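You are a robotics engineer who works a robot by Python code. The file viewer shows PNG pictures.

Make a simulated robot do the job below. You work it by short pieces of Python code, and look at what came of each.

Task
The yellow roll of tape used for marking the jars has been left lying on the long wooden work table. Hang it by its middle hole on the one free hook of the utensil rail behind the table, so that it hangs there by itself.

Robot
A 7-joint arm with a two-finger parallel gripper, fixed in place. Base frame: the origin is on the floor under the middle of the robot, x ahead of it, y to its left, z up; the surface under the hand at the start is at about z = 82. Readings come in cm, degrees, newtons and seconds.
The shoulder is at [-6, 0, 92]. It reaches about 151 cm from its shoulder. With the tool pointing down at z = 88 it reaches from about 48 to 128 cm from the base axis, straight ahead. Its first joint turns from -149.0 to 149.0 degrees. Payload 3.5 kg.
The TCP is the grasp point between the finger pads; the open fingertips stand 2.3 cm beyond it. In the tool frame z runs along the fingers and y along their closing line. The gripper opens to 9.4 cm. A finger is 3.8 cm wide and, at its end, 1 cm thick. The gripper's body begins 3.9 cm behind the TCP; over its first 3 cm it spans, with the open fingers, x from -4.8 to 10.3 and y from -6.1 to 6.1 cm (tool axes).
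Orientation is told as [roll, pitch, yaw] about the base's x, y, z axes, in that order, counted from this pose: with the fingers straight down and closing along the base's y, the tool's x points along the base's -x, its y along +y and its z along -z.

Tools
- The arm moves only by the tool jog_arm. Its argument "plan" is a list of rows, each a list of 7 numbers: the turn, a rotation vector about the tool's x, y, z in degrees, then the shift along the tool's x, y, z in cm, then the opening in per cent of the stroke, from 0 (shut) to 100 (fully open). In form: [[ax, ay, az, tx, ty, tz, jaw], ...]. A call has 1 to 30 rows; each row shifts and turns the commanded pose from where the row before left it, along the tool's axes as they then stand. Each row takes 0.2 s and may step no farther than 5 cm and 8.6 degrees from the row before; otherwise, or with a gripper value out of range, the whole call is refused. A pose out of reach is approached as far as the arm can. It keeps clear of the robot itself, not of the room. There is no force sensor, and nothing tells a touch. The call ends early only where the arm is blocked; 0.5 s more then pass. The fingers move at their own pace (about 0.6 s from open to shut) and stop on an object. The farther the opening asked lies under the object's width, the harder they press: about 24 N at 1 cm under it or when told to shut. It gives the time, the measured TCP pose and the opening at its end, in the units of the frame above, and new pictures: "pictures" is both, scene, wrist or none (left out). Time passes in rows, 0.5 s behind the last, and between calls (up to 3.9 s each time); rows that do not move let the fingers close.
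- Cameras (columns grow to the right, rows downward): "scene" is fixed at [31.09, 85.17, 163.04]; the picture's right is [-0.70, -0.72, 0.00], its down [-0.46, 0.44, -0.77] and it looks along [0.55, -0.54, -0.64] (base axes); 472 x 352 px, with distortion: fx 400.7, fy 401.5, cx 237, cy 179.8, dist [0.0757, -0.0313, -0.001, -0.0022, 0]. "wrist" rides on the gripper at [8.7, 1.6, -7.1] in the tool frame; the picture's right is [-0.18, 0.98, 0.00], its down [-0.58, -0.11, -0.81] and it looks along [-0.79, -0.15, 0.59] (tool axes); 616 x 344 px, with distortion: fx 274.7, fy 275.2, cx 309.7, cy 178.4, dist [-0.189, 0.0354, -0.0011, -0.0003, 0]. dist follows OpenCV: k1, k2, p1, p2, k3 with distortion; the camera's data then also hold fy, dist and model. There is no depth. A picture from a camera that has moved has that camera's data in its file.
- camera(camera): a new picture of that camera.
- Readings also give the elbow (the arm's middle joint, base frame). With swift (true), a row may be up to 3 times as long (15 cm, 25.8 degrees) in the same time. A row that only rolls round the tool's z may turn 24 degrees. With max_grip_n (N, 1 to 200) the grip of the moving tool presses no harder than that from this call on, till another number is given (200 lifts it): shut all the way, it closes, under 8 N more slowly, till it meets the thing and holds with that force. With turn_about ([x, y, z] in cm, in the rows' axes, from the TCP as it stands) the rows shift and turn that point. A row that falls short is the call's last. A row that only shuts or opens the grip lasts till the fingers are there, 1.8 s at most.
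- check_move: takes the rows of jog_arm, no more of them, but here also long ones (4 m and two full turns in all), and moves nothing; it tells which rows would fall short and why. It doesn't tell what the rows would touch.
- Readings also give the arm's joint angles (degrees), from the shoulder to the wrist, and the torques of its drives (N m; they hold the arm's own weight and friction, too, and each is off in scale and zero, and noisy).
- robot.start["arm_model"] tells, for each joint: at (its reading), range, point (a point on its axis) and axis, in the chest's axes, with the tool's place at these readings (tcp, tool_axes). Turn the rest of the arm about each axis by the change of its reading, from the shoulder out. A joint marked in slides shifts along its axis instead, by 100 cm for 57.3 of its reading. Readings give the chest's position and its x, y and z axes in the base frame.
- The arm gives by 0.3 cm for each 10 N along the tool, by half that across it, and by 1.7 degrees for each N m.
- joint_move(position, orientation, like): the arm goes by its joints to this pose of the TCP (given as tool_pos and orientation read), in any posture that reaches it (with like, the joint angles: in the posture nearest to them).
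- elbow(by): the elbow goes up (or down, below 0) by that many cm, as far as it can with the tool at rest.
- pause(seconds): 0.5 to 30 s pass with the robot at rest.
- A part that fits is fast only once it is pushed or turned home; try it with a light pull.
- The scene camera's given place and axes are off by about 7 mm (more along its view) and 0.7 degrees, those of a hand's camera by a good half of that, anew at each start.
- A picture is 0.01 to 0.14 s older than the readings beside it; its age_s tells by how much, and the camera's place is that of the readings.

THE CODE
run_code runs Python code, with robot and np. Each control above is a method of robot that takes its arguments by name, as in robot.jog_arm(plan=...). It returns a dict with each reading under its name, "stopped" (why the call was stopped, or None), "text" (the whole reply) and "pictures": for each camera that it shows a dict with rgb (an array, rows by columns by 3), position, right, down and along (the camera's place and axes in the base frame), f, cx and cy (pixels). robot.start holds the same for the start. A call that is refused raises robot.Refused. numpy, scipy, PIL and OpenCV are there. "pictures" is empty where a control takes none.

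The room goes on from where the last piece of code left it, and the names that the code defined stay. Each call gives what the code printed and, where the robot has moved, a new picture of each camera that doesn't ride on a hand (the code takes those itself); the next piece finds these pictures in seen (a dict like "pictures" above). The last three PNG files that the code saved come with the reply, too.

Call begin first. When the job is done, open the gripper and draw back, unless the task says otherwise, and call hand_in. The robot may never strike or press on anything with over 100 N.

Request:
begin()

```text
The code runs in /workdir/runs/start0.
time_s: 0.0
tool_pos: [102.27, 39.97, 127.41]
orientation: [-0.1, 0.0, 0.0]
opening: 9.41
joint angles: [-20.2, 114.6, 20.9, 20.8, 0.0, -114.6, 20.2]
joint torques: [-1.69, 43.85, 17.06, 14.46, -0.2, 0.14, 0.2]
elbow: [93.72, 36.95, 140.78]
chest position: [-5.99, 0.07, 91.87]
chest axes: [[1.0, 0.0, 0.0], [0.0, 1.0, -0.0009], [0.0, 0.0009, 1.0]]
at 0 s; pictures: scene
```

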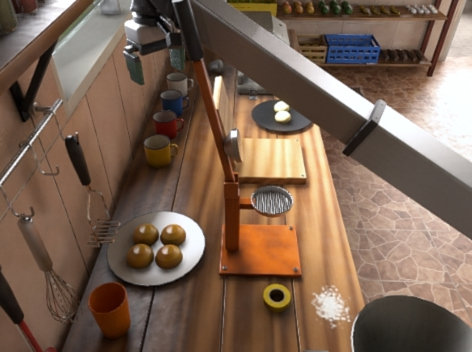

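```python
import json
print(robot.start.keys())
print(robot.start['text'])
print(robot.start['arm_model'])
from PIL import Image
r=robot.camera(camera='wrist'); print(r['text'])
p=r['pictures']['wrist']; print({k:v for k,v in p.items() if k!='rgb'})
Image.fromarray(p['rgb']).resize((1232,688),Image.LANCZOS).save('w.png')
r=robot.camera(camera='scene')
p=r['pictures']['scene']; print({k:v for k,v in p.items() if k!='rgb'})
Image.fromarray(p['rgb']).resize((1416,1056),Image.LANCZOS).save('s.png')
```

```text
dict_keys(['stopped', 'text', 'time_s', 'tool_pos', 'orientation', 'opening', 'joint angles', 'joint torques', 'elbow', 'chest position', 'chest axes', 'pictures', 'arm_model'])
time_s: 0.0
tool_pos: [102.27, 39.97, 127.41]
orientation: [-0.1, 0.0, 0.0]
opening: 9.41
joint angles: [-20.2, 114.6, 20.9, 20.8, 0.0, -114.6, 20.2]
joint torques: [-1.69, 43.85, 17.06, 14.46, -0.2, 0.14, 0.2]
elbow: [93.72, 36.95, 140.78]
chest position: [-5.99, 0.07, 91.87]
chest axes: [[1.0, 0.0, 0.0], [0.0, 1.0, -0.0009], [0.0, 0.0009, 1.0]]
{'at': [-20.19, 114.56, 20.91, 20.8, 0.0, -114.55, 20.2], 'range': [[-147.0, 147.0], [38.0, 138.0], [0.0, 23.0], [0.0, 23.0], [-164.0, 164.0], [-115.0, 115.0], [-172.0, 172.0]], 'point': [[0.0, -0.07, -12.91], [0.0, -0.08, 0.09], [67.01, 24.54, 32.74], [99.72, 36.55, 48.67], [99.72, 36.55, 48.67], [108.25, 39.69, 52.82], [108.25, 39.7, 46.32]], 'axis': [[0.0, 0.0009, -1.0], [0.3452, -0.9385, -0.0008], [0.8537, 0.3136, 0.4158], [0.8537, 0.3136, 0.4158], [0.8537, 0.3136, 0.4158], [0.3452, -0.9385, -0.0008], [0.0001, 0.0008, -1.0]], 'slides': [False, False, True, True, False, False, False], 'tcp': [108.25, 39.71, 35.62], 'tool_axes': [[-1.0, 0.0001, -0.0001], [0.0001, 1.0, 0.0008], [0.0001, 0.0008, -1.0]]}
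taken
{'position': array([ 93.64,  41.75, 134.55]), 'right': array([ 1.852e-01,  9.827e-01, -7.000e-04]), 'down': array([ 0.5831, -0.1092,  0.805 ]), 'along': array([ 0.791 , -0.1495, -0.5933]), 'f': 274.7, 'cx': 309.7, 'cy': 178.4, 'fy': 275.2, 'dist': array([-0.189 ,  0.0354, -0.0011, -0.0003,  0.    ]), 'model': 'radial', 'age_s': 0.047}
{'position': array([ 31.09,  85.17, 163.04]), 'right': array([-0.6963, -0.7177,  0.    ]), 'down': array([-0.4569,  0.4433, -0.7712]), 'along': array([ 0.5535, -0.537 , -0.6366]), 'f': 400.7, 'cx': 237.0, 'cy': 179.8, 'fy': 401.5, 'dist': array([ 0.0757, -0.0313, -0.001 , -0.0022,  0.    ]), 'model': 'radial', 'age_s': 0.014}
at 0 s; pictures: w.png, s.png
```

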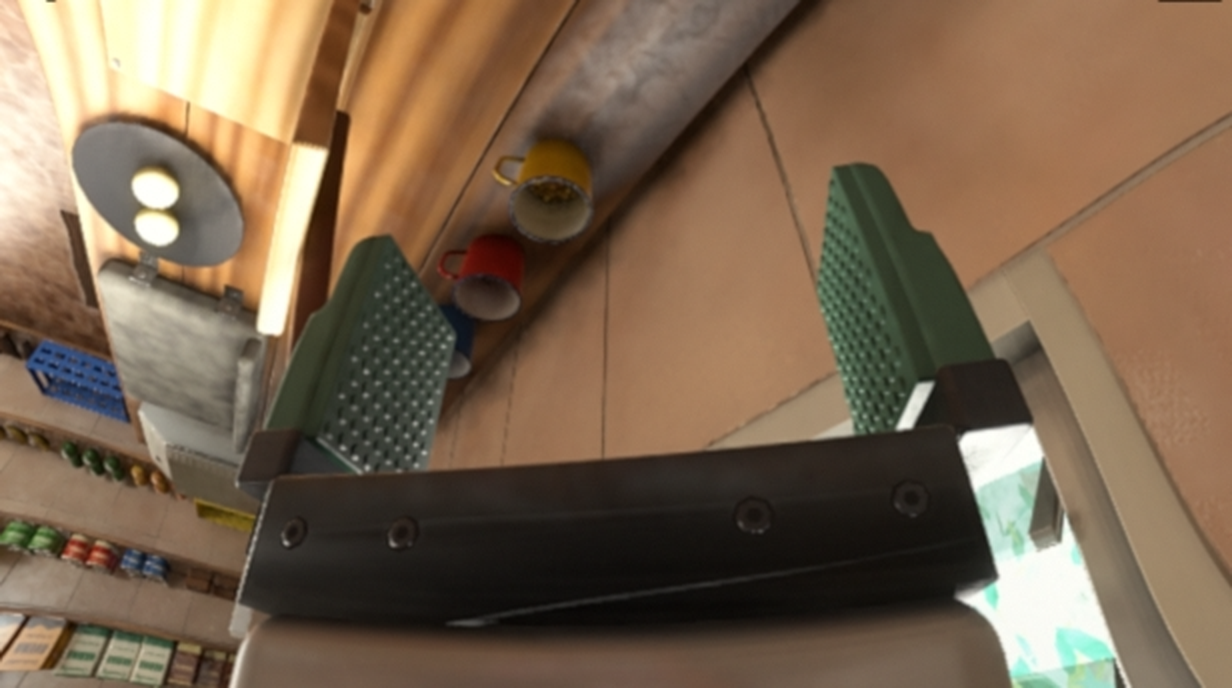

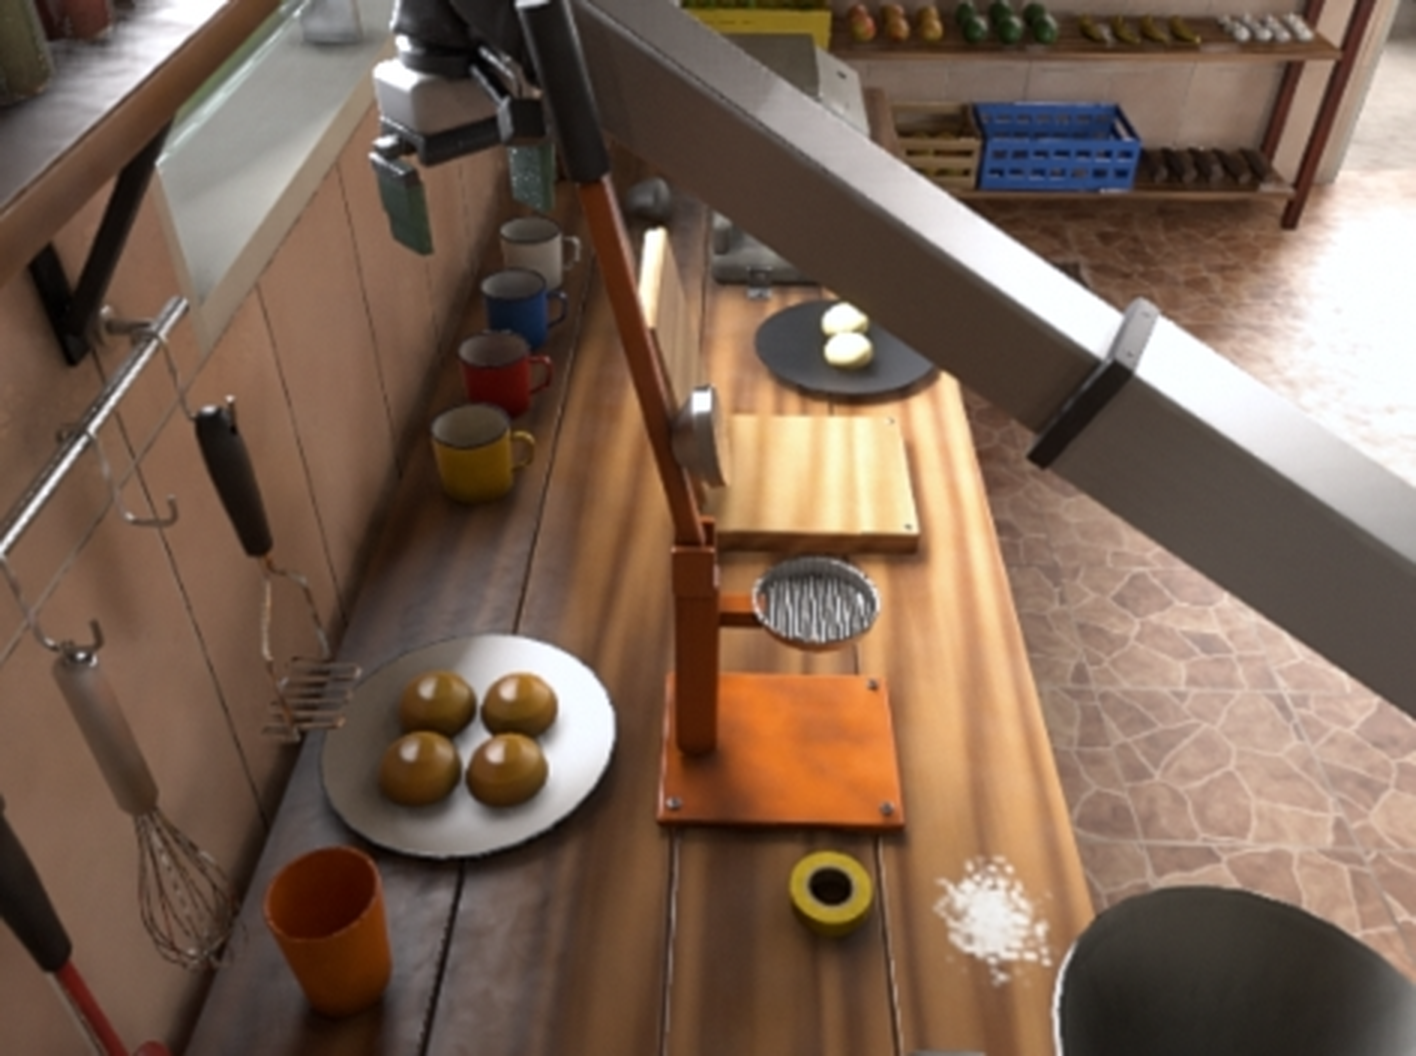

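```python
import cv2
from scipy.spatial.transform import Rotation as Rot
def KD(p): return np.array([[p['f'],0,p['cx']],[0,p.get('fy',p['f']),p['cy']],[0,0,1.]]), np.array(p['dist'],float)
def RC(p): return np.array([p['right'],p['down'],p['along']],float).T
def ray(p,u,v):
    K,D=KD(p)
    n=cv2.undistortPointsIter(np.array([[[u,v]]],float),K,D,None,None,(cv2.TERM_CRITERIA_COUNT|cv2.TERM_CRITERIA_EPS,100,1e-9))[0,0]
    d=RC(p)@np.array([n[0],n[1],1.]); return np.array(p['position'],float), d/np.linalg.norm(d)
def onz(p,u,v,z):
    o,d=ray(p,u,v); return o+d*(z-o[2])/d[2]
def proj(p,X):
    K,D=KD(p); X=np.atleast_2d(np.array(X,float))
    Xc=(X-np.array(p['position']))@RC(p)
    return cv2.projectPoints(Xc,np.zeros(3),np.zeros(3),K,D)[0][:,0]
def tri(obs):
    A=np.zeros((3,3));b=np.zeros(3)
    for p,u,v in obs:
        o,d=ray(p,u,v); M=np.eye(3)-np.outer(d,d); A+=M;b+=M@o
    X=np.linalg.solve(A,b)
    return X,[np.round(proj(p,X)[0]-[u,v],1) for p,u,v in obs]
S0=r['pictures']['scene']; 
def s3(u,v): return ((u+.5)/3-.5,(v+.5)/3-.5)
for n,(u,v),z in [('tape top',(830,885),84.5),('press base FL',(660,825),83),('press base FR',(903,827),83),('press base BR',(885,676),83),('press BL',(668,676),83),('column base',(697,748),83),('wall-table1',(265,830),82),('wall-table2',(400,478),82),('wall-table3',(185,1050),82),('edge1',(1090,910),82),('edge2',(960,390),82),('cup',(345,990),82),('plate',(468,745),83),('flour',(995,915),82),('pot',(1060,1000),100),('ymug',(478,480),82)]:
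    print(n,np.round(onz(S0,*s3(u,v),z),1))
Image.fromarray(S0['rgb'][80:260,0:140]).resize((980,1260),Image.LANCZOS).save('c.png')
```

```text
tape top [63.7 41.  84.5]
press base FL [77.6 45.9 83. ]
press base FR [63.8 31.9 83. ]
press base BR [75.6 19.8 83. ]
press BL [89.5 34.2 83. ]
column base [81.4 38.2 83. ]
wall-table1 [100.3  68.5  82. ]
wall-table2 [133.8  34.3  82. ]
wall-table3 [87.2 81.2 82. ]
edge1 [49.5 26.9 82. ]
edge2 [101.1 -25.7  82. ]
cup [83.4 71.2 82. ]
plate [95.5 52.1 83. ]
flour [54.3 32.5 82. ]
pot [ 43.5  46.  100. ]
ymug [127.5  28.3  82. ]
at 0 s; pictures: c.png
```

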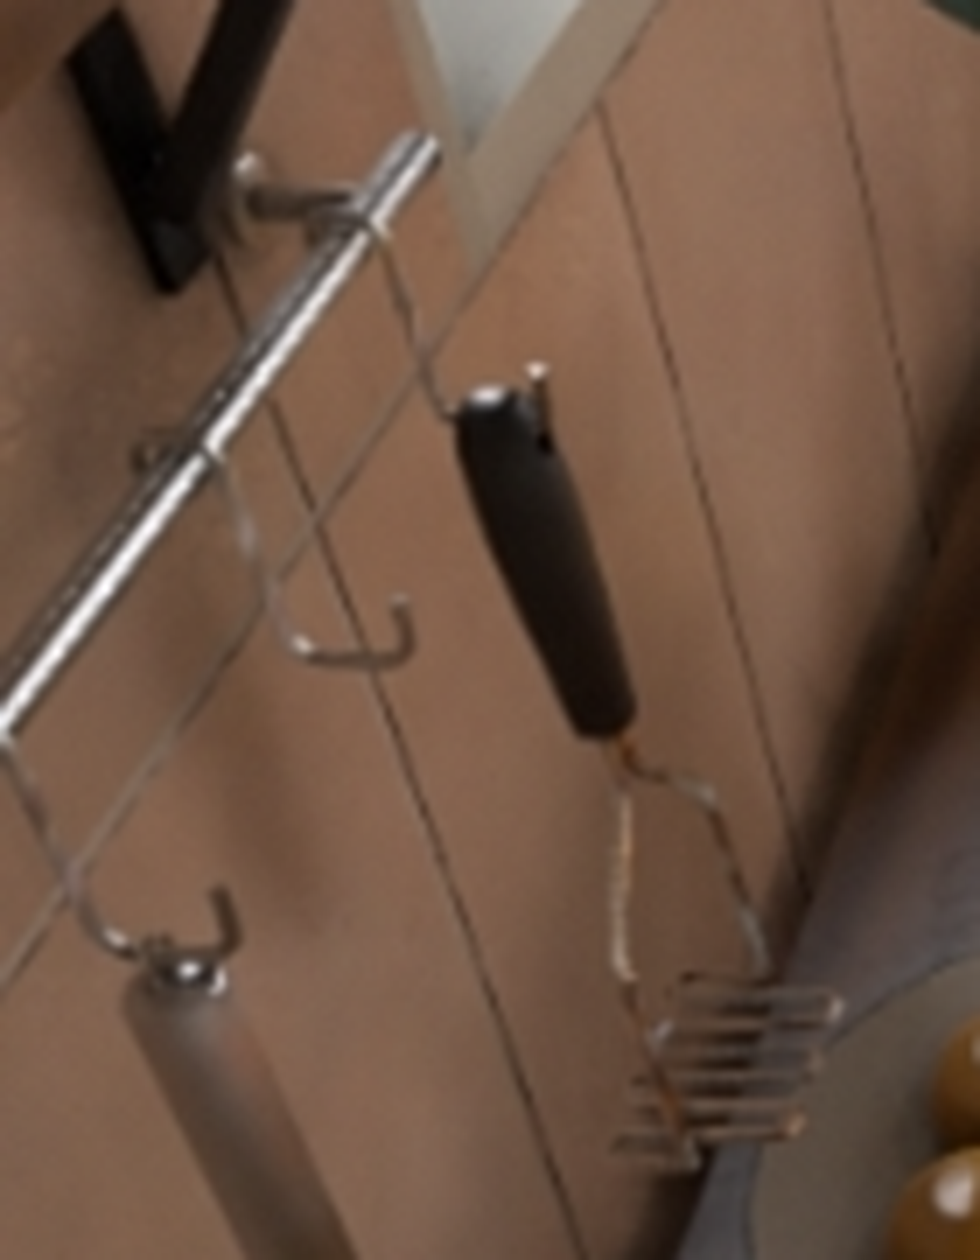

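```python
N=np.array([0.714,0.700,0]);N/=np.linalg.norm(N);A=np.array([-N[1],N[0],0]);Z=np.array([0,0,1.])
def na(X): X=np.array(X); return np.round([X@N,X@A,X[2]],1)
def onplane(p,u,v,n,c):
    o,d=ray(p,u,v); return o+d*(c-o@n)/(d@n)
def az(X): return round(np.degrees(np.arctan2(X[1],X[0]+6)),1), round(np.hypot(X[1],X[0]+6),1)
for n,(u,v) in [('lever top',(545,5)),('grip low',(585,175)),('pivot',(695,545)),('bowl',(817,600)),('plunger',(705,435))]:
    X=onplane(S0,*s3(u,v),A,-30.3); print(n,X.round(1),na(X),az(X))
for Nn in (108,110,112,114,116):
  for n,(u,v) in [('rail at hook',(90,435)),('hook tip',(172,500)),('hook heel',(128,518))]:
    X=onplane(S0,*s3(u,v),N,Nn); print(Nn,n,X.round(1),na(X),az(X))
for z in (92,96,100,104):
    pts=np.array([onz(S0,*s3(u,v),z) for u,v in [(1057,1040),(1062,980),(1095,922),(1150,895),(1220,887),(1300,903),(1380,950),(1412,985)]])
    M=np.c_[2*pts[:,:2],np.ones(len(pts))]; s=np.linalg.lstsq(M,(pts[:,:2]**2).sum(1),rcond=None)[0]
    c=np.r_[s[:2],z]; print(z,c.round(1),na(c),np.sqrt(s[2]+s[:2]@s[:2]),az(c))
X=onplane(S0,*s3(110,320),N,119.5);print('post wall',na(X))
X=onplane(S0,*s3(75,360),N,119.5);print('bracket low',na(X))
print(proj(S0,[[102.27,39.97+4.7,125.1],[102.27,39.97-4.7,125.1]])*3)
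```

```text
lever top [ 87.3  43.2 143.2] [ 92.6 -30.3 143.2] (np.float64(24.8), np.float64(102.8))
grip low [ 86.3  42.2 133.8] [ 91.1 -30.3 133.8] (np.float64(24.6), np.float64(101.4))
pivot [ 81.8  37.8 105.3] [ 84.8 -30.3 105.3] (np.float64(23.3), np.float64(95.6))
bowl [75.  31.1 99.9] [ 75.4 -30.3  99.9] (np.float64(21.0), np.float64(86.8))
plunger [ 81.2  37.2 115.3] [ 84.  -30.3 115.3] (np.float64(23.1), np.float64(94.8))
108 rail at hook [ 78.   74.7 134.7] [108.   -1.3 134.7] (np.float64(41.6), np.float64(112.4))
108 hook tip [ 80.8  71.9 128.4] [108.   -5.2 128.4] (np.float64(39.6), np.float64(112.7))
108 hook heel [ 78.2  74.5 130.2] [108.   -1.6 130.2] (np.float64(41.5), np.float64(112.4))
110 rail at hook [ 81.6  73.9 132.5] [110.   -4.4 132.5] (np.float64(40.1), np.float64(114.6))
110 hook tip [ 84.6  70.9 125.7] [110.   -8.6 125.7] (np.float64(38.0), np.float64(115.0))
110 hook heel [ 81.8  73.7 127.7] [110.   -4.7 127.7] (np.float64(40.0), np.float64(114.6))
112 rail at hook [ 85.2  73.1 130.4] [112.   -7.5 130.4] (np.float64(38.7), np.float64(116.9))
112 hook tip [ 88.4  69.8 123.1] [112.  -12.  123.1] (np.float64(36.5), np.float64(117.4))
112 hook heel [ 85.4  72.8 125.2] [112.   -7.8 125.2] (np.float64(38.5), np.float64(116.9))
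114 rail at hook [ 88.8  72.3 128.2] [114.  -10.6 128.2] (np.float64(37.3), np.float64(119.2))
114 hook tip [ 92.2  68.8 120.4] [114.  -15.4 120.4] (np.float64(35.0), np.float64(119.9))
114 hook heel [ 89.   72.  122.7] [114.  -10.9 122.7] (np.float64(37.2), np.float64(119.2))
116 rail at hook [ 92.4  71.5 126. ] [116.  -13.6 126. ] (np.float64(36.0), np.float64(121.6))
116 hook tip [ 96.   67.8 117.8] [116.  -18.8 117.8] (np.float64(33.6), np.float64(122.5))
116 hook heel [ 92.6  71.2 120.2] [116.  -14.  120.2] (np.float64(35.8), np.float64(121.7))
92 [34.3 35.5 92. ] [49.3  1.3 92. ] 12.236668540609735 (np.float64(41.3), np.float64(53.7))
96 [34.1 38.3 96. ] [51.2  3.4 96. ] 11.547666933593808 (np.float64(43.6), np.float64(55.4))
100 [ 33.9  41.1 100. ] [ 53.    5.6 100. ] 10.858665326577668 (np.float64(45.8), np.float64(57.3))
104 [ 33.8  43.9 104. ] [ 54.8   7.7 104. ] 10.169663719561585 (np.float64(47.8), np.float64(59.2))
post wall [119.5 -25.2 126.4]
bracket low [119.5 -20.4 126.5]
[[418.90706442 236.61673466]
 [526.20969828 197.94447246]]
at 0 s; pictures: none, as the robot has not moved
```

```python
R0=np.diag([-1.,1,-1]); SH=np.array([-6,0,92.])
def ori2R(o): return Rot.from_euler('xyz',o,degrees=True).as_matrix()@R0
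def R2ori(R): return Rot.from_matrix(R@R0.T).as_euler('xyz',degrees=True)
ST={'p':np.array(robot.start['tool_pos'],float),'R':ori2R(robot.start['orientation']),'jaw':100,'last':robot.start}
def rows_to(p0,Ra,p1,Rb,jaw,ds=3.0,da=5.0):
    rv=Rot.from_matrix(Ra.T@Rb).as_rotvec()
    n=int(max(1,np.ceil(np.linalg.norm(p1-p0)/ds),np.ceil(np.degrees(np.linalg.norm(rv))/da)))
    rows=[];Rc=Ra.copy();dR=Rot.from_rotvec(rv/n).as_matrix()
    for i in range(n):
        t=Rc.T@((p1-p0)/n)
        rows.append([*np.degrees(rv/n),*t,jaw]); Rc=Rc@dR
    return [[float(x) for x in r] for r in rows]
def upd(r):
    ST['last']=r; ST['p']=np.array(r['tool_pos'],float); ST['R']=ori2R(r['orientation'])
def rep(r):
    print('t',r['time_s'],'pos',r['tool_pos'],'NA',na(r['tool_pos']),'ori',r['orientation'],'open',r['opening'],'q',r['joint angles'],'tq',r['joint torques'],'STOP' if r['stopped'] else '',r['stopped'] or '')
def go(p=None,R=None,jaw=None,ds=3.0,da=5.0,check=True,**kw):
    p=ST['p'] if p is None else np.array(p,float); R=ST['R'] if R is None else R
    if jaw is not None: ST['jaw']=jaw
    rows=rows_to(ST['p'],ST['R'],p,R,ST['jaw'],ds,da)
    for i in range(0,len(rows),30):
        r=robot.jog_arm(plan=rows[i:i+30],**kw); upd(r)
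        if r['stopped']: rep(r); raise RuntimeError(r['text'])
    rep(r)
    e=np.linalg.norm(ST['p']-p); ea=np.degrees(Rot.from_matrix(ST['R'].T@R).magnitude())
    if e>0.3 or ea>1: print('  ERR',round(e,2),round(ea,2))
    return r
def chk(p,R,p0=None,Ra=None):
    rows=rows_to(ST['p'] if p0 is None else p0,ST['R'] if Ra is None else Ra,np.array(p,float),R,ST['jaw'],4.5,8)
    print(robot.check_move(plan=rows[:30])['text'])
def pol(a,r,z): return np.array([-6+r*np.cos(np.radians(a)),r*np.sin(np.radians(a)),z])
def NA(n,a,z): return N*n+A*a+Z*z
def armdat(p,R):
    W=p-17.2*R[:,2]; d=W-SH; L=np.linalg.norm(d); d/=L
    return dict(W=na(W),az=az(W),L=round(L,1),el=round(np.degrees(np.arcsin(d[2])),1),q6=round(np.degrees(np.arccos(d@R[:,2])),1))
PICS={}
def shot(name,cam='wrist',rot=True,sc=2):
    p=robot.camera(camera=cam)['pictures'][cam]; PICS[name]=p; p['tp']=ST['p'].copy(); p['tR']=ST['R'].copy()
    im=Image.fromarray(p['rgb']); im=im.resize((im.width*sc,im.height*sc),Image.LANCZOS)
    im.save(name+'.png'); return p
p1=pol(14,108,124.0)
print(armdat(p1,ori2R([0,0,0])))
chk(p1,ori2R([0,0,0]))
go(p1,ori2R([0,0,0]))
chk(p1,ori2R([0,0,110]))
```

```text
{'W': array([ 88.8, -50.5, 141.2]), 'az': (np.float64(14.0), np.float64(108.0)), 'L': np.float64(118.7), 'el': np.float64(24.5), 'q6': np.float64(114.5)}
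would fall short: row 1, 2, 3, 4 (row 1: the arm would meet the robot's body; short by 2.6 cm and 0.0 degrees; no clear posture reaches the last pose from here; it does with the tool turned by [15.0, 0.0, 0.0] degrees about the base axes)
t 1.2 pos [102.0, 38.91, 127.3] NA [100.1 -43.6 127.3] ori [-0.1, 0.0, 0.0] open 9.41 q [-19.7, 114.6, 20.7, 20.6, -0.1, -114.6, 19.7] tq [-1.66, 43.48, 17.07, 14.05, -0.19, 0.1, 0.18]  
  ERR 13.59 0.1
would fall short: row 1, 2, 3, 4, 5, 6, 7, 8, 9, 10, 11, 12, 13, 14 (row 1: the arm would meet the robot's body; short by 1.0 cm and 8.0 degrees; another posture of the arm reaches the last pose)
at 1 s; pictures: scene
```

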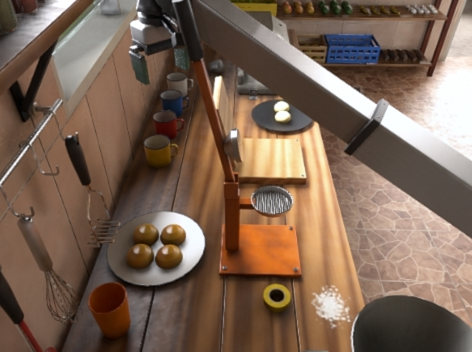

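```python
def Rt(a,tilt,roll=0): return Rot.from_euler('z',a,degrees=True).as_matrix()@Rot.from_euler('y',-tilt,degrees=True).as_matrix()@R0@Rot.from_euler('z',roll,degrees=True).as_matrix()
def ok(p,R):
    rows=rows_to(ST['p'],ST['R'],np.array(p,float),R,ST['jaw'],4.9,8.5)
    t=robot.check_move(plan=rows[:30])['text']; 
    if 'would fall short' in t: print(t); return False
    return True
def mv(p=None,R=None,**kw):
    p=ST['p'] if p is None else np.array(p,float); R=ST['R'] if R is None else R
    if not ok(p,R): raise RuntimeError('check failed')
    return go(p,R,**kw)
R1=Rt(4,15); p1=pol(16,112,126)
print(armdat(p1,R1)); chk(p1,R1)
mv(p1,R1)
R2=Rt(12,25); p2=pol(12,100,122)
print(armdat(p2,R2)); mv(p2,R2)
shot('w')
```

```text
{'W': array([ 90.8, -46.2, 142.6]), 'az': (np.float64(16.5), np.float64(107.6)), 'L': np.float64(119.0), 'el': np.float64(25.2), 'q6': np.float64(100.5)}
every row is in reach
t 2.5 pos [101.65, 30.73, 125.95] NA [ 94.1 -49.2 126. ] ori [-0.1, -14.8, 4.0] open 9.41 q [-16.4, 115.3, 18.7, 18.5, -3.2, -100.7, 11.4] tq [-1.92, 40.6, 17.6, 14.79, -0.35, 0.39, 0.23]  
{'W': array([ 74. , -45.5, 137.6]), 'az': (np.float64(12.0), np.float64(92.7)), 'L': np.float64(103.3), 'el': np.float64(26.2), 'q6': np.float64(91.2)}
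t 3.9 pos [91.77, 20.78, 121.99] NA [ 80.1 -49.4 122. ] ori [0.3, -25.3, 11.8] open 9.41 q [-11.9, 116.2, 14.2, 14.1, 0.3, -90.9, 0.1] tq [-2.01, 35.47, 18.06, 15.04, -0.29, 0.53, 0.24]
at 4 s; pictures: scene, w.png
```

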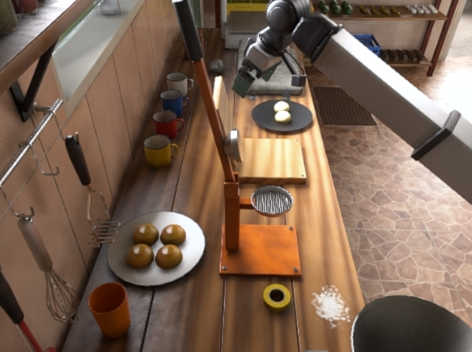

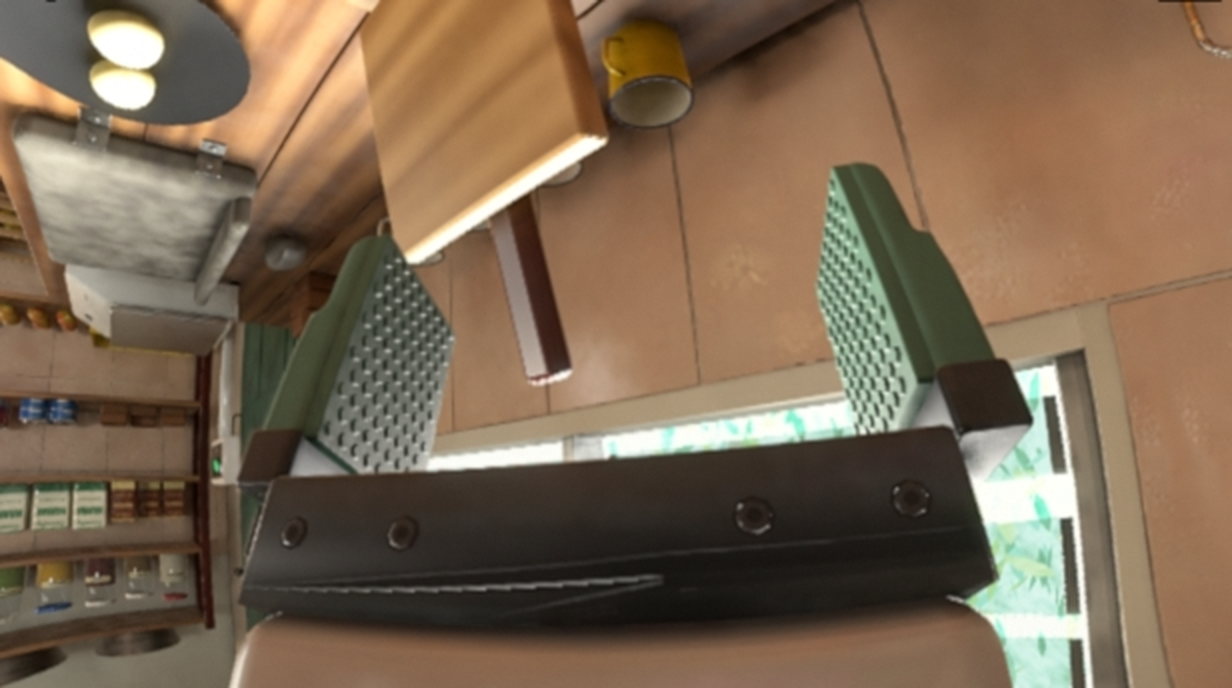

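```python
R2=Rt(14,18); p2=pol(14,76,112)
print(armdat(p2,R2)); mv(p2,R2)
R3=Rt(14,15,-85); p3=pol(14,76,110); print(armdat(p3,R3))
mv(p3,R3)
shot('w')
```

```text
{'W': array([ 56.7, -31.6, 128.4]), 'az': (np.float64(14.0), np.float64(70.7)), 'L': np.float64(79.5), 'el': np.float64(27.2), 'q6': np.float64(99.2)}
t 6.4 pos [67.76, 18.29, 112.02] NA [ 61.2 -34.4 112. ] ori [-0.3, -18.0, 14.4] open 9.41 q [-13.9, 117.3, 7.4, 7.3, -0.2, -99.3, -0.5] tq [-1.89, 26.92, 19.12, 15.92, -0.24, 0.47, 0.22]  
{'W': array([ 57.4, -32. , 126.6]), 'az': (np.float64(14.0), np.float64(71.5)), 'L': np.float64(79.5), 'el': np.float64(25.8), 'q6': np.float64(100.8)}
t 10.4 pos [67.8, 18.5, 109.98] NA [ 61.4 -34.3 110. ] ori [-15.2, -1.4, 99.1] open 9.41 q [-14.0, 115.9, 7.3, 7.3, 0.2, -100.7, -84.7] tq [-1.32, 27.1, 18.18, 15.29, -0.18, 0.38, 0.19]
at 10 s; pictures: scene, w.png
```

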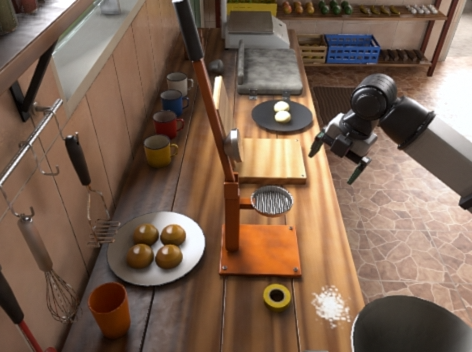

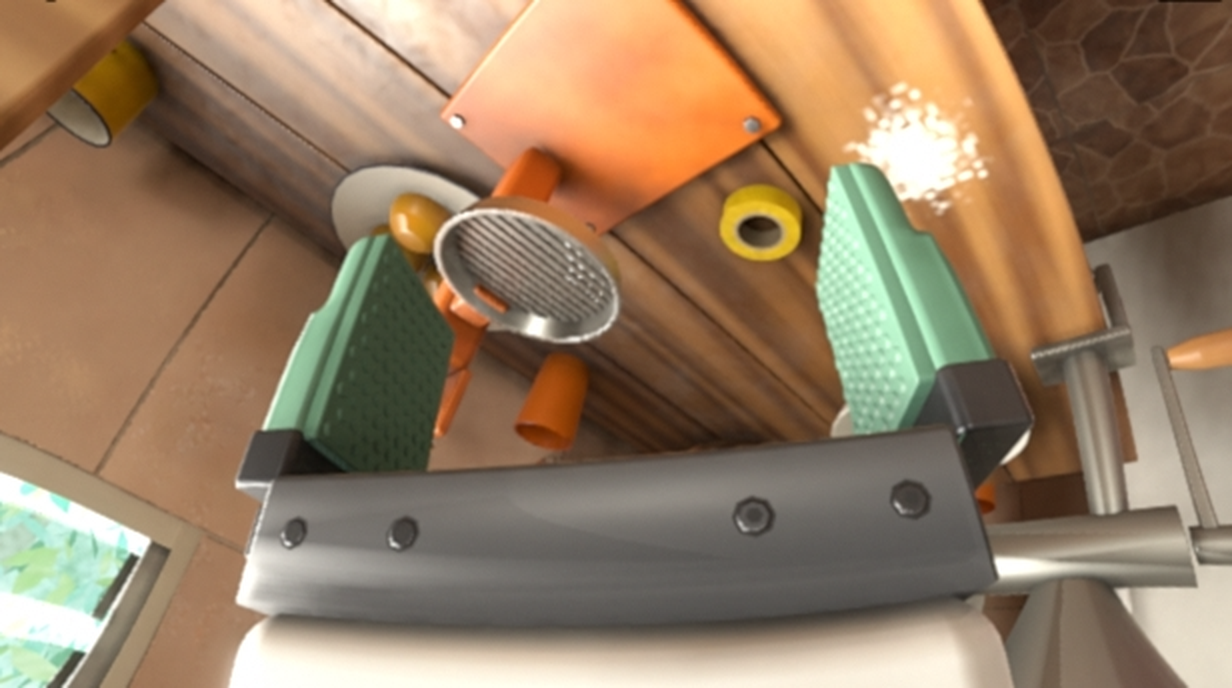

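```python
PICS['w1']=PICS['w']
R4=Rt(100,38,0); W=np.array([62,16,128.]); p4=W+17.2*R4[:,2]; print(armdat(p4,R4),na(p4))
mv(p4,R4)
shot('w2')
```

```text
{'W': array([ 55.5, -32. , 128. ]), 'az': (np.float64(13.2), np.float64(69.9)), 'L': np.float64(78.6), 'el': np.float64(27.3), 'q6': np.float64(109.3)} [ 61.5 -23.2 114.4]
t 12.5 pos [60.11, 26.39, 114.48] NA [ 61.4 -23.2 114.5] ori [0.5, -37.9, 99.6] open 9.41 q [-13.1, 117.3, 7.1, 7.0, 40.8, -109.6, -69.6] tq [-1.27, 25.9, 19.17, 15.12, 0.43, 0.36, 0.19]
at 13 s; pictures: scene, w2.png
```

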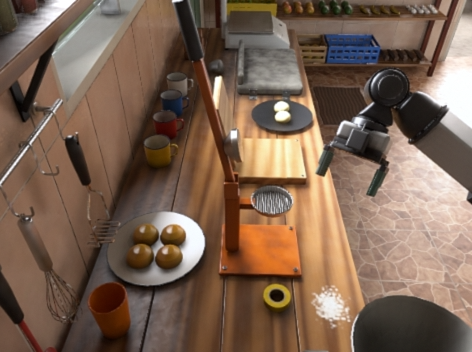

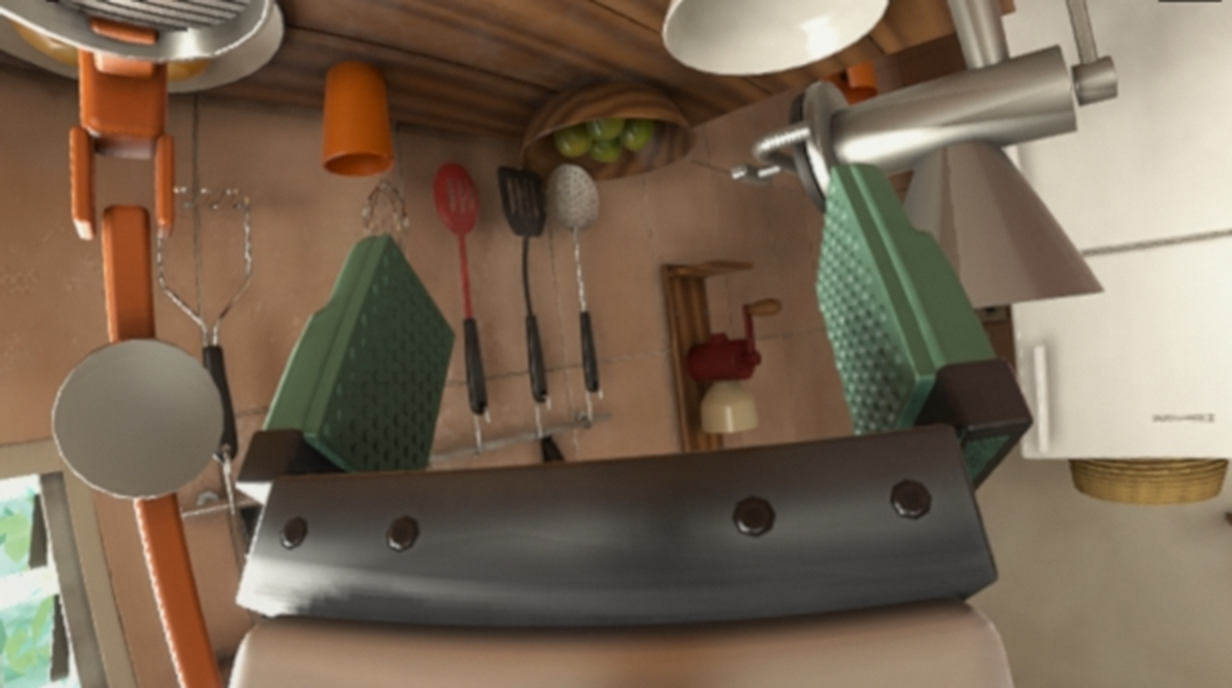

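```python
def s2(u,v): return ((u+.5)/2-.5,(v+.5)/2-.5)
w1=PICS['w1'];w2=PICS['w2']
print(w2['position'])
for z in (108,110,112,114,116):
    pts=np.array([onz(S0,*s3(u,v),z) for u,v in [(1057,1040),(1062,980),(1095,922),(1150,895),(1220,887),(1300,903),(1380,950),(1412,985)]])
    M=np.c_[2*pts[:,:2],np.ones(len(pts))]; s=np.linalg.lstsq(M,(pts[:,:2]**2).sum(1),rcond=None)[0]
    c=np.r_[s[:2],z]; rr=np.sqrt(s[2]+s[:2]@s[:2]); th=np.linspace(0,6.28,60)
    uv=proj(w2,c+rr*np.c_[np.cos(th),np.sin(th),0*th])*2
    print(z,c.round(1),na(c),rr.round(1),az(c),uv[uv[:,0].argmax()].round(),uv[uv[:,0].argmin()].round())
X,e=tri([(S0,*s3(831,886)),(w1,*s2(762,231))]);print('tape',X,na(X),e)
X,e=tri([(S0,*s3(887,808)),(w1,*s2(752,124))]);print('screw',X,na(X),e)
X,e=tri([(S0,*s3(873,684)),(w1,*s2(458,122))]);print('screw?',X,na(X),e)
X,e=tri([(S0,*s3(817,600)),(w1,*s2(528,275))]);print('bowl',X,na(X),e)
X,e=tri([(S0,*s3(182,303)),(w2,*s2(183,514))]);print('rail end',X,na(X),e)
X,e=tri([(S0,*s3(208,410)),(w2,*s2(228,456))]);print('masher top',X,na(X),e)
X,e=tri([(S0,*s3(322,893)),(w2,*s2(358,163))]);print('cup top',X,na(X),e)
X,e=tri([(S0,*s3(712,435)),(w2,*s2(138,418))]);print('plunger',X,na(X),e)
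```

```text
[ 60.46  15.15 114.93]
108 [ 33.6  46.7 108. ] [ 56.6   9.8 108. ] 9.5 (np.float64(49.7), np.float64(61.2)) [1155.  160.] [859. 214.]
110 [ 33.5  48.1 110. ] [ 57.6  10.9 110. ] 9.1 (np.float64(50.6), np.float64(62.2)) [1135.  201.] [860. 245.]
112 [ 33.4  49.5 112. ] [ 58.5  11.9 112. ] 8.8 (np.float64(51.5), np.float64(63.2)) [1116.  238.] [861. 275.]
114 [ 33.3  50.9 114. ] [ 59.4  13.  114. ] 8.4 (np.float64(52.3), np.float64(64.3)) [1099.  273.] [862. 303.]
116 [ 33.2  52.3 116. ] [ 60.3  14.1 116. ] 8.1 (np.float64(53.1), np.float64(65.3)) [1082.  305.] [862. 329.]
tape [63.94911308 40.49635288 83.52717328] [ 74.  -15.9  83.5] [array([0.1, 0.1]), array([-0.2,  0.1])]
screw [66.01222216 31.3086458  82.95341227] [ 69.1 -23.9  83. ] [array([-0.3, -0.1]), array([ 0.5, -0.1])]
screw? [76.58128093 25.88517722 91.76350057] [ 72.8 -35.1  91.8] [array([-11.1, -16.9]), array([47. , -8.2])]
bowl [75.64799167 30.68103679 99.53549239] [ 75.5 -31.1  99.5] [array([-0.7, -0.9]), array([ 2.4, -0.7])]
rail end [103.39714392  61.19542275 125.78633146] [116.7 -28.7 125.8] [array([ 0.1, -0.6]), array([ 0.2, -0.6])]
masher top [ 98.49460201  63.37353621 120.94023118] [114.7 -23.7 120.9] [array([0. , 0.4]), array([-0.2,  0.4])]
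cup top [84.20526753 70.37377025 92.29101607] [109.4  -8.7  92.3] [array([-0.2, -0.3]), array([ 0.3, -0.2])]
plunger [ 81.52856229  36.21753251 115.13898689] [ 83.6 -31.2 115.1] [array([ 0.1, -1.9]), array([ 2.1, -4. ])]
at 13 s; pictures: none, as the robot has not moved
```

```python
aN=np.degrees(np.arctan2(N[1],N[0]))
R5=Rt(aN,45,0); W=NA(58,-14,128); p5=W+17.2*R5[:,2]; print(armdat(p5,R5),na(p5))
mv(p5,R5)
R5=Rt(aN,52,0); p5=NA(88,-12,118); print(armdat(p5,R5),na(p5))
mv(p5,R5)
shot('w3')
```

```text
{'W': array([ 58., -14., 128.]), 'az': (np.float64(28.1), np.float64(64.9)), 'L': np.float64(74.2), 'el': np.float64(29.0), 'q6': np.float64(75.5)} [ 70.2 -14.  115.8]
t 15.4 pos [59.88, 39.05, 115.9] NA [ 70.1 -14.  115.9] ori [0.0, -45.3, 44.4] open 9.41 q [-28.1, 119.1, 5.8, 5.7, 11.9, -75.3, -14.7] tq [-1.35, 25.41, 20.64, 17.0, 0.06, 0.95, 0.15]  
{'W': array([ 74.4, -12. , 128.6]), 'az': (np.float64(32.8), np.float64(80.4)), 'L': np.float64(88.3), 'el': np.float64(24.5), 'q6': np.float64(63.4)} [ 88. -12. 118.]
t 18.0 pos [71.55, 52.95, 118.1] NA [ 88.2 -12.3 118.1] ori [0.4, -51.7, 44.1] open 9.41 q [-32.6, 114.6, 9.9, 9.9, 10.4, -63.8, -11.7] tq [-1.95, 31.22, 16.78, 14.58, -0.03, 1.0, 0.22]  
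  ERR 0.34 0.39
at 18 s; pictures: scene, w3.png
```

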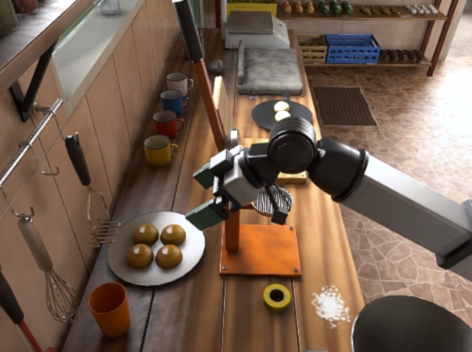

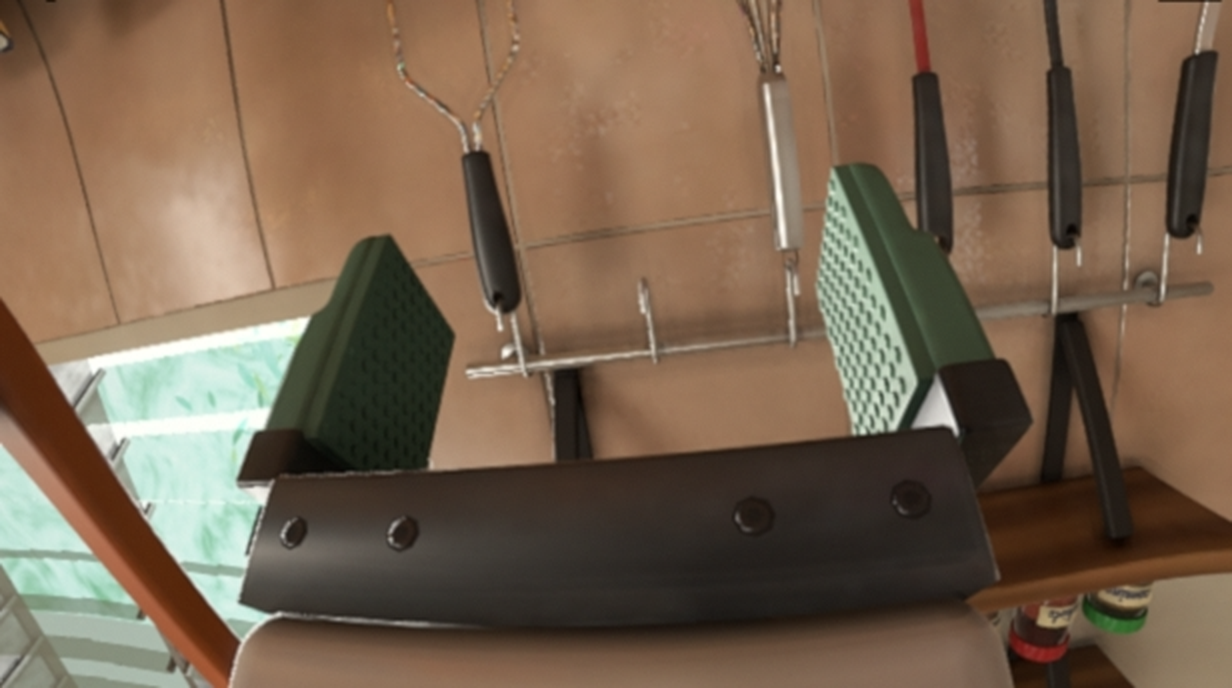

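```python
w3=PICS['w3']
def crop(p,u,v,hw=30,hh=30,sc=12,name='c.png',marks=None):
    u=int(round(u));v=int(round(v)); u0=max(0,u-hw);v0=max(0,v-hh)
    a=p['rgb'][v0:v+hh,u0:u+hw]
    im=cv2.resize(a,None,fx=sc,fy=sc,interpolation=cv2.INTER_CUBIC)
    for x in range((u0//10+1)*10,u0+a.shape[1],10):
        xx=int((x-u0+.5)*sc); cv2.line(im,(xx,0),(xx,10),(0,255,255),1); cv2.putText(im,str(x),(xx+2,22),0,0.45,(0,255,255),1)
    for y in range((v0//10+1)*10,v0+a.shape[0],10):
        yy=int((y-v0+.5)*sc); cv2.line(im,(0,yy),(10,yy),(0,255,255),1); cv2.putText(im,str(y),(12,yy+4),0,0.45,(0,255,255),1)
    if marks is not None:
        for m in marks: cv2.circle(im,(int((m[0]-u0+.5)*sc),int((m[1]-v0+.5)*sc)),2,(0,255,0),-1)
    if name: Image.fromarray(im).save(name); print(name,'origin',u0,v0,'scale',sc)
    return im
X,e=tri([(S0,*s3(182,303)),(w2,*s2(183,514)),(w3,*s2(467,374))]);print('rail end',X,na(X),e)
X,e=tri([(S0,*s3(90,435)),(w3,*s2(655,354))]);print('hook top',X,na(X),e)
X,e=tri([(S0,*s3(172,498)),(w3,*s2(642,310))]);print('hook tip',X,na(X),e)
X,e=tri([(S0,*s3(231,398)),(w3,*s2(500,329))]);print('masher hook tip',X,na(X),e)
X,e=tri([(S0,*s3(95,622)),(w3,*s2(797,293))]);print('whisk hook tip',X,na(X),e)
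print('shelf wall corner',na(onplane(w3,*s2(1140,468),N,119.6)))
print('bracket L low',na(onplane(w3,*s2(1066,315),N,119.6)))
a=onplane(w3,*s2(1066,315),N,119.6)@A
print('bracket L top',na(onplane(w3,*s2(1118,535),A,a)))
print('bracket R top',na(onplane(S0,*s3(165,135),A,-20.5)))
crop(w3,323,160,40,40)
```

```text
rail end [103.331818    61.07061468 125.9062354 ] [116.5 -28.7 125.9] [array([ 0.7, -1.3]), array([0.2, 0.2]), array([ 0.8, -1.7])]
hook top [ 92.48910358  71.37803132 126.07738705] [116.  -13.8 126.1] [array([ 0.2, -0.7]), array([ 0.4, -0.6])]
hook tip [ 90.33002324  69.15432002 122.05885639] [112.9 -13.9 122.1] [array([ 0.4, -1.4]), array([ 1. , -1.5])]
masher hook tip [ 97.35361218  62.04174943 122.10554264] [113.  -23.9 122.1] [array([ 0.5, -1.1]), array([ 0.9, -1.3])]
whisk hook tip [ 83.17465377  76.34774786 122.21827577] [112.8  -3.7 122.2] [array([ 0.1, -1.4]), array([ 1. , -1.2])]
shelf wall corner [119.6  30.6 143.8]
bracket L low [119.6  20.4 127.9]
bracket L top [109.8  20.4 143. ]
bracket R top [110.6 -20.5 139.5]
c.png origin 283 120 scale 12
at 18 s; pictures: c.png
```

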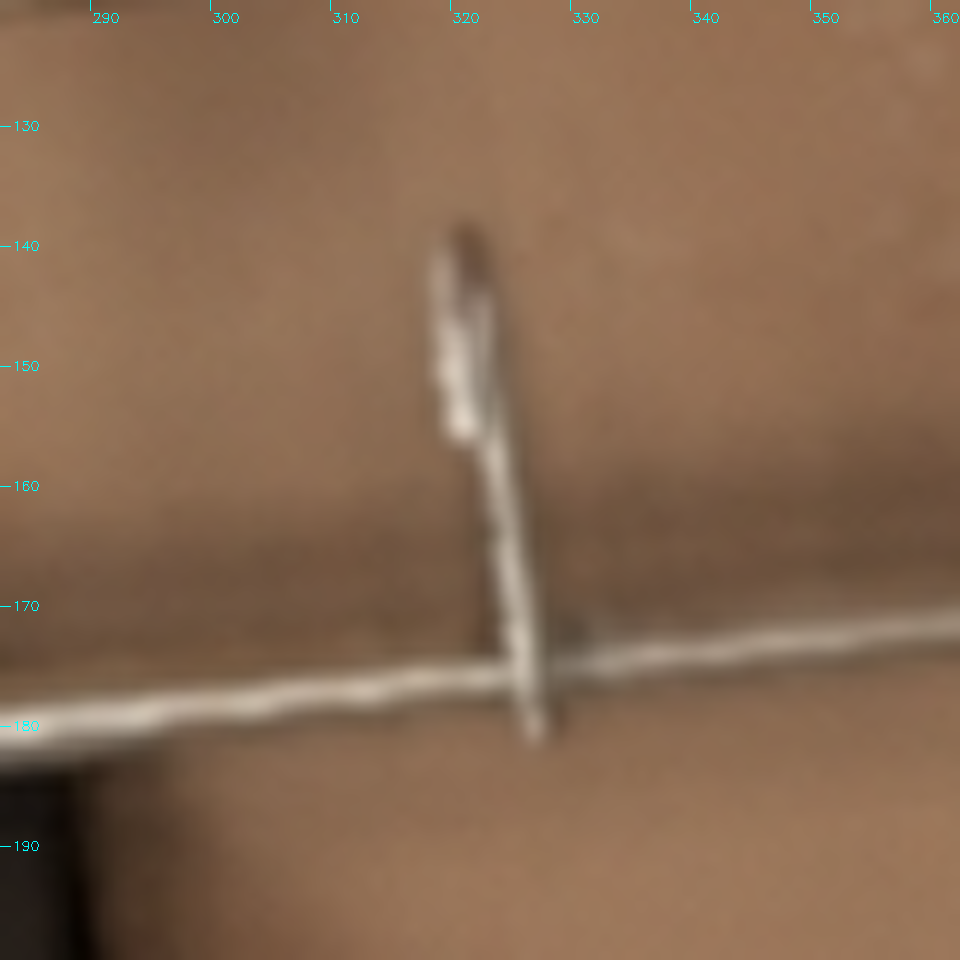

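```python
Rh=Rt(aN,90,0); ph=NA(98,-14,121); print(armdat(ph,Rh))
mv(ph,Rh)
ph=NA(106,-14,121); print(armdat(ph,Rh)); mv(ph,Rh,ds=2)
shot('h0')
```

```text
{'W': array([ 80.8, -14. , 121. ]), 'az': (np.float64(32.4), np.float64(87.0)), 'L': np.float64(91.7), 'el': np.float64(18.4), 'q6': np.float64(21.9)}
t 20.7 pos [79.39, 58.67, 120.84] NA [ 97.8 -13.7 120.8] ori [-133.6, -89.5, 178.1] open 9.41 q [-32.5, 108.4, 10.8, 10.7, 34.4, -21.5, -32.7] tq [-1.75, 33.79, 13.07, 11.51, -0.08, 1.24, 0.29]  
  ERR 0.43 0.5
{'W': array([ 88.8, -14. , 121. ]), 'az': (np.float64(33.4), np.float64(94.8)), 'L': np.float64(99.2), 'el': np.float64(17.0), 'q6': np.float64(20.2)}
t 22.2 pos [85.57, 64.37, 121.08] NA [106.2 -13.9 121.1] ori [4.5, -89.8, 39.8] open 9.41 q [-33.3, 107.2, 13.0, 13.0, 33.3, -20.5, -31.6] tq [-1.62, 37.62, 12.09, 10.97, -0.08, 1.11, 0.23]
at 22 s; pictures: scene, h0.png
```

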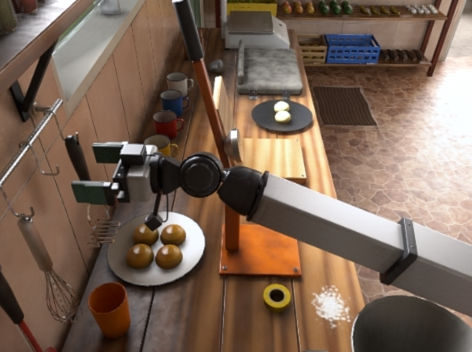

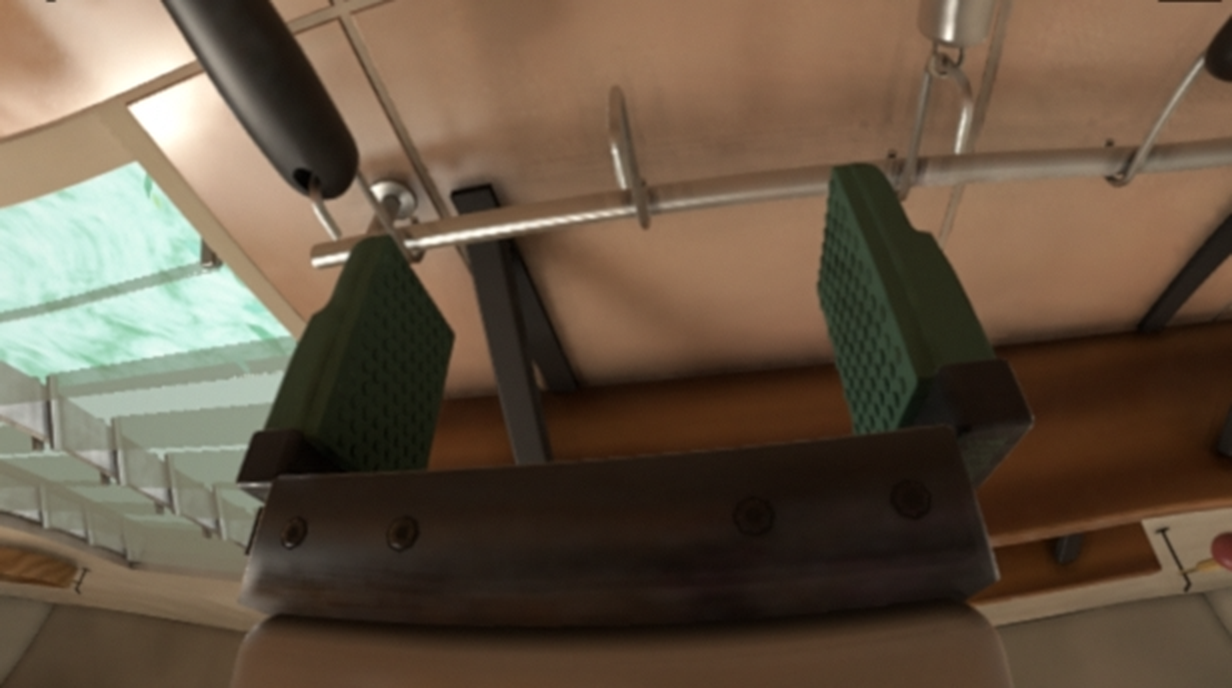

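```python
mv(ph,Rt(aN,90,-90),da=7); shot('hR')
mv(ph,Rt(aN,90,0),da=7); mv(ph,Rt(aN,90,90),da=7); shot('hL')
mv(ph,Rt(aN,90,180),da=7); shot('hT')
```

```text
t 25.2 pos [85.58, 64.26, 121.02] NA [106.1 -14.  121. ] ori [-90.1, 0.1, 134.6] open 9.41 q [-33.3, 107.1, 13.0, 12.9, 34.5, -20.2, -122.7] tq [-1.43, 37.02, 11.95, 11.21, 0.04, 1.16, 0.2]  
t 28.2 pos [85.32, 64.13, 120.92] NA [105.8 -13.9 120.9] ori [67.7, -89.5, -23.3] open 9.41 q [-33.3, 107.1, 12.9, 12.9, 33.6, -20.5, -31.4] tq [-1.28, 37.28, 12.81, 11.43, -0.1, 1.04, 0.25]  
t 31.3 pos [85.65, 64.08, 121.08] NA [106.  -14.2 121.1] ori [90.1, 0.0, -45.5] open 9.41 q [-33.2, 107.1, 13.0, 12.9, 34.3, -20.3, 57.4] tq [-1.97, 37.15, 12.3, 11.2, 0.08, 1.17, 0.19]  
t 34.2 pos [85.33, 64.4, 120.95] NA [106.  -13.8 121. ] ori [-21.9, 89.7, -157.2] open 9.41 q [-33.3, 107.1, 13.0, 12.9, 33.6, -20.5, 148.2] tq [-1.35, 36.76, 11.71, 11.08, -0.02, 1.08, 0.18]
at 34 s; pictures: scene, hR.png, hL.png, hT.png
```

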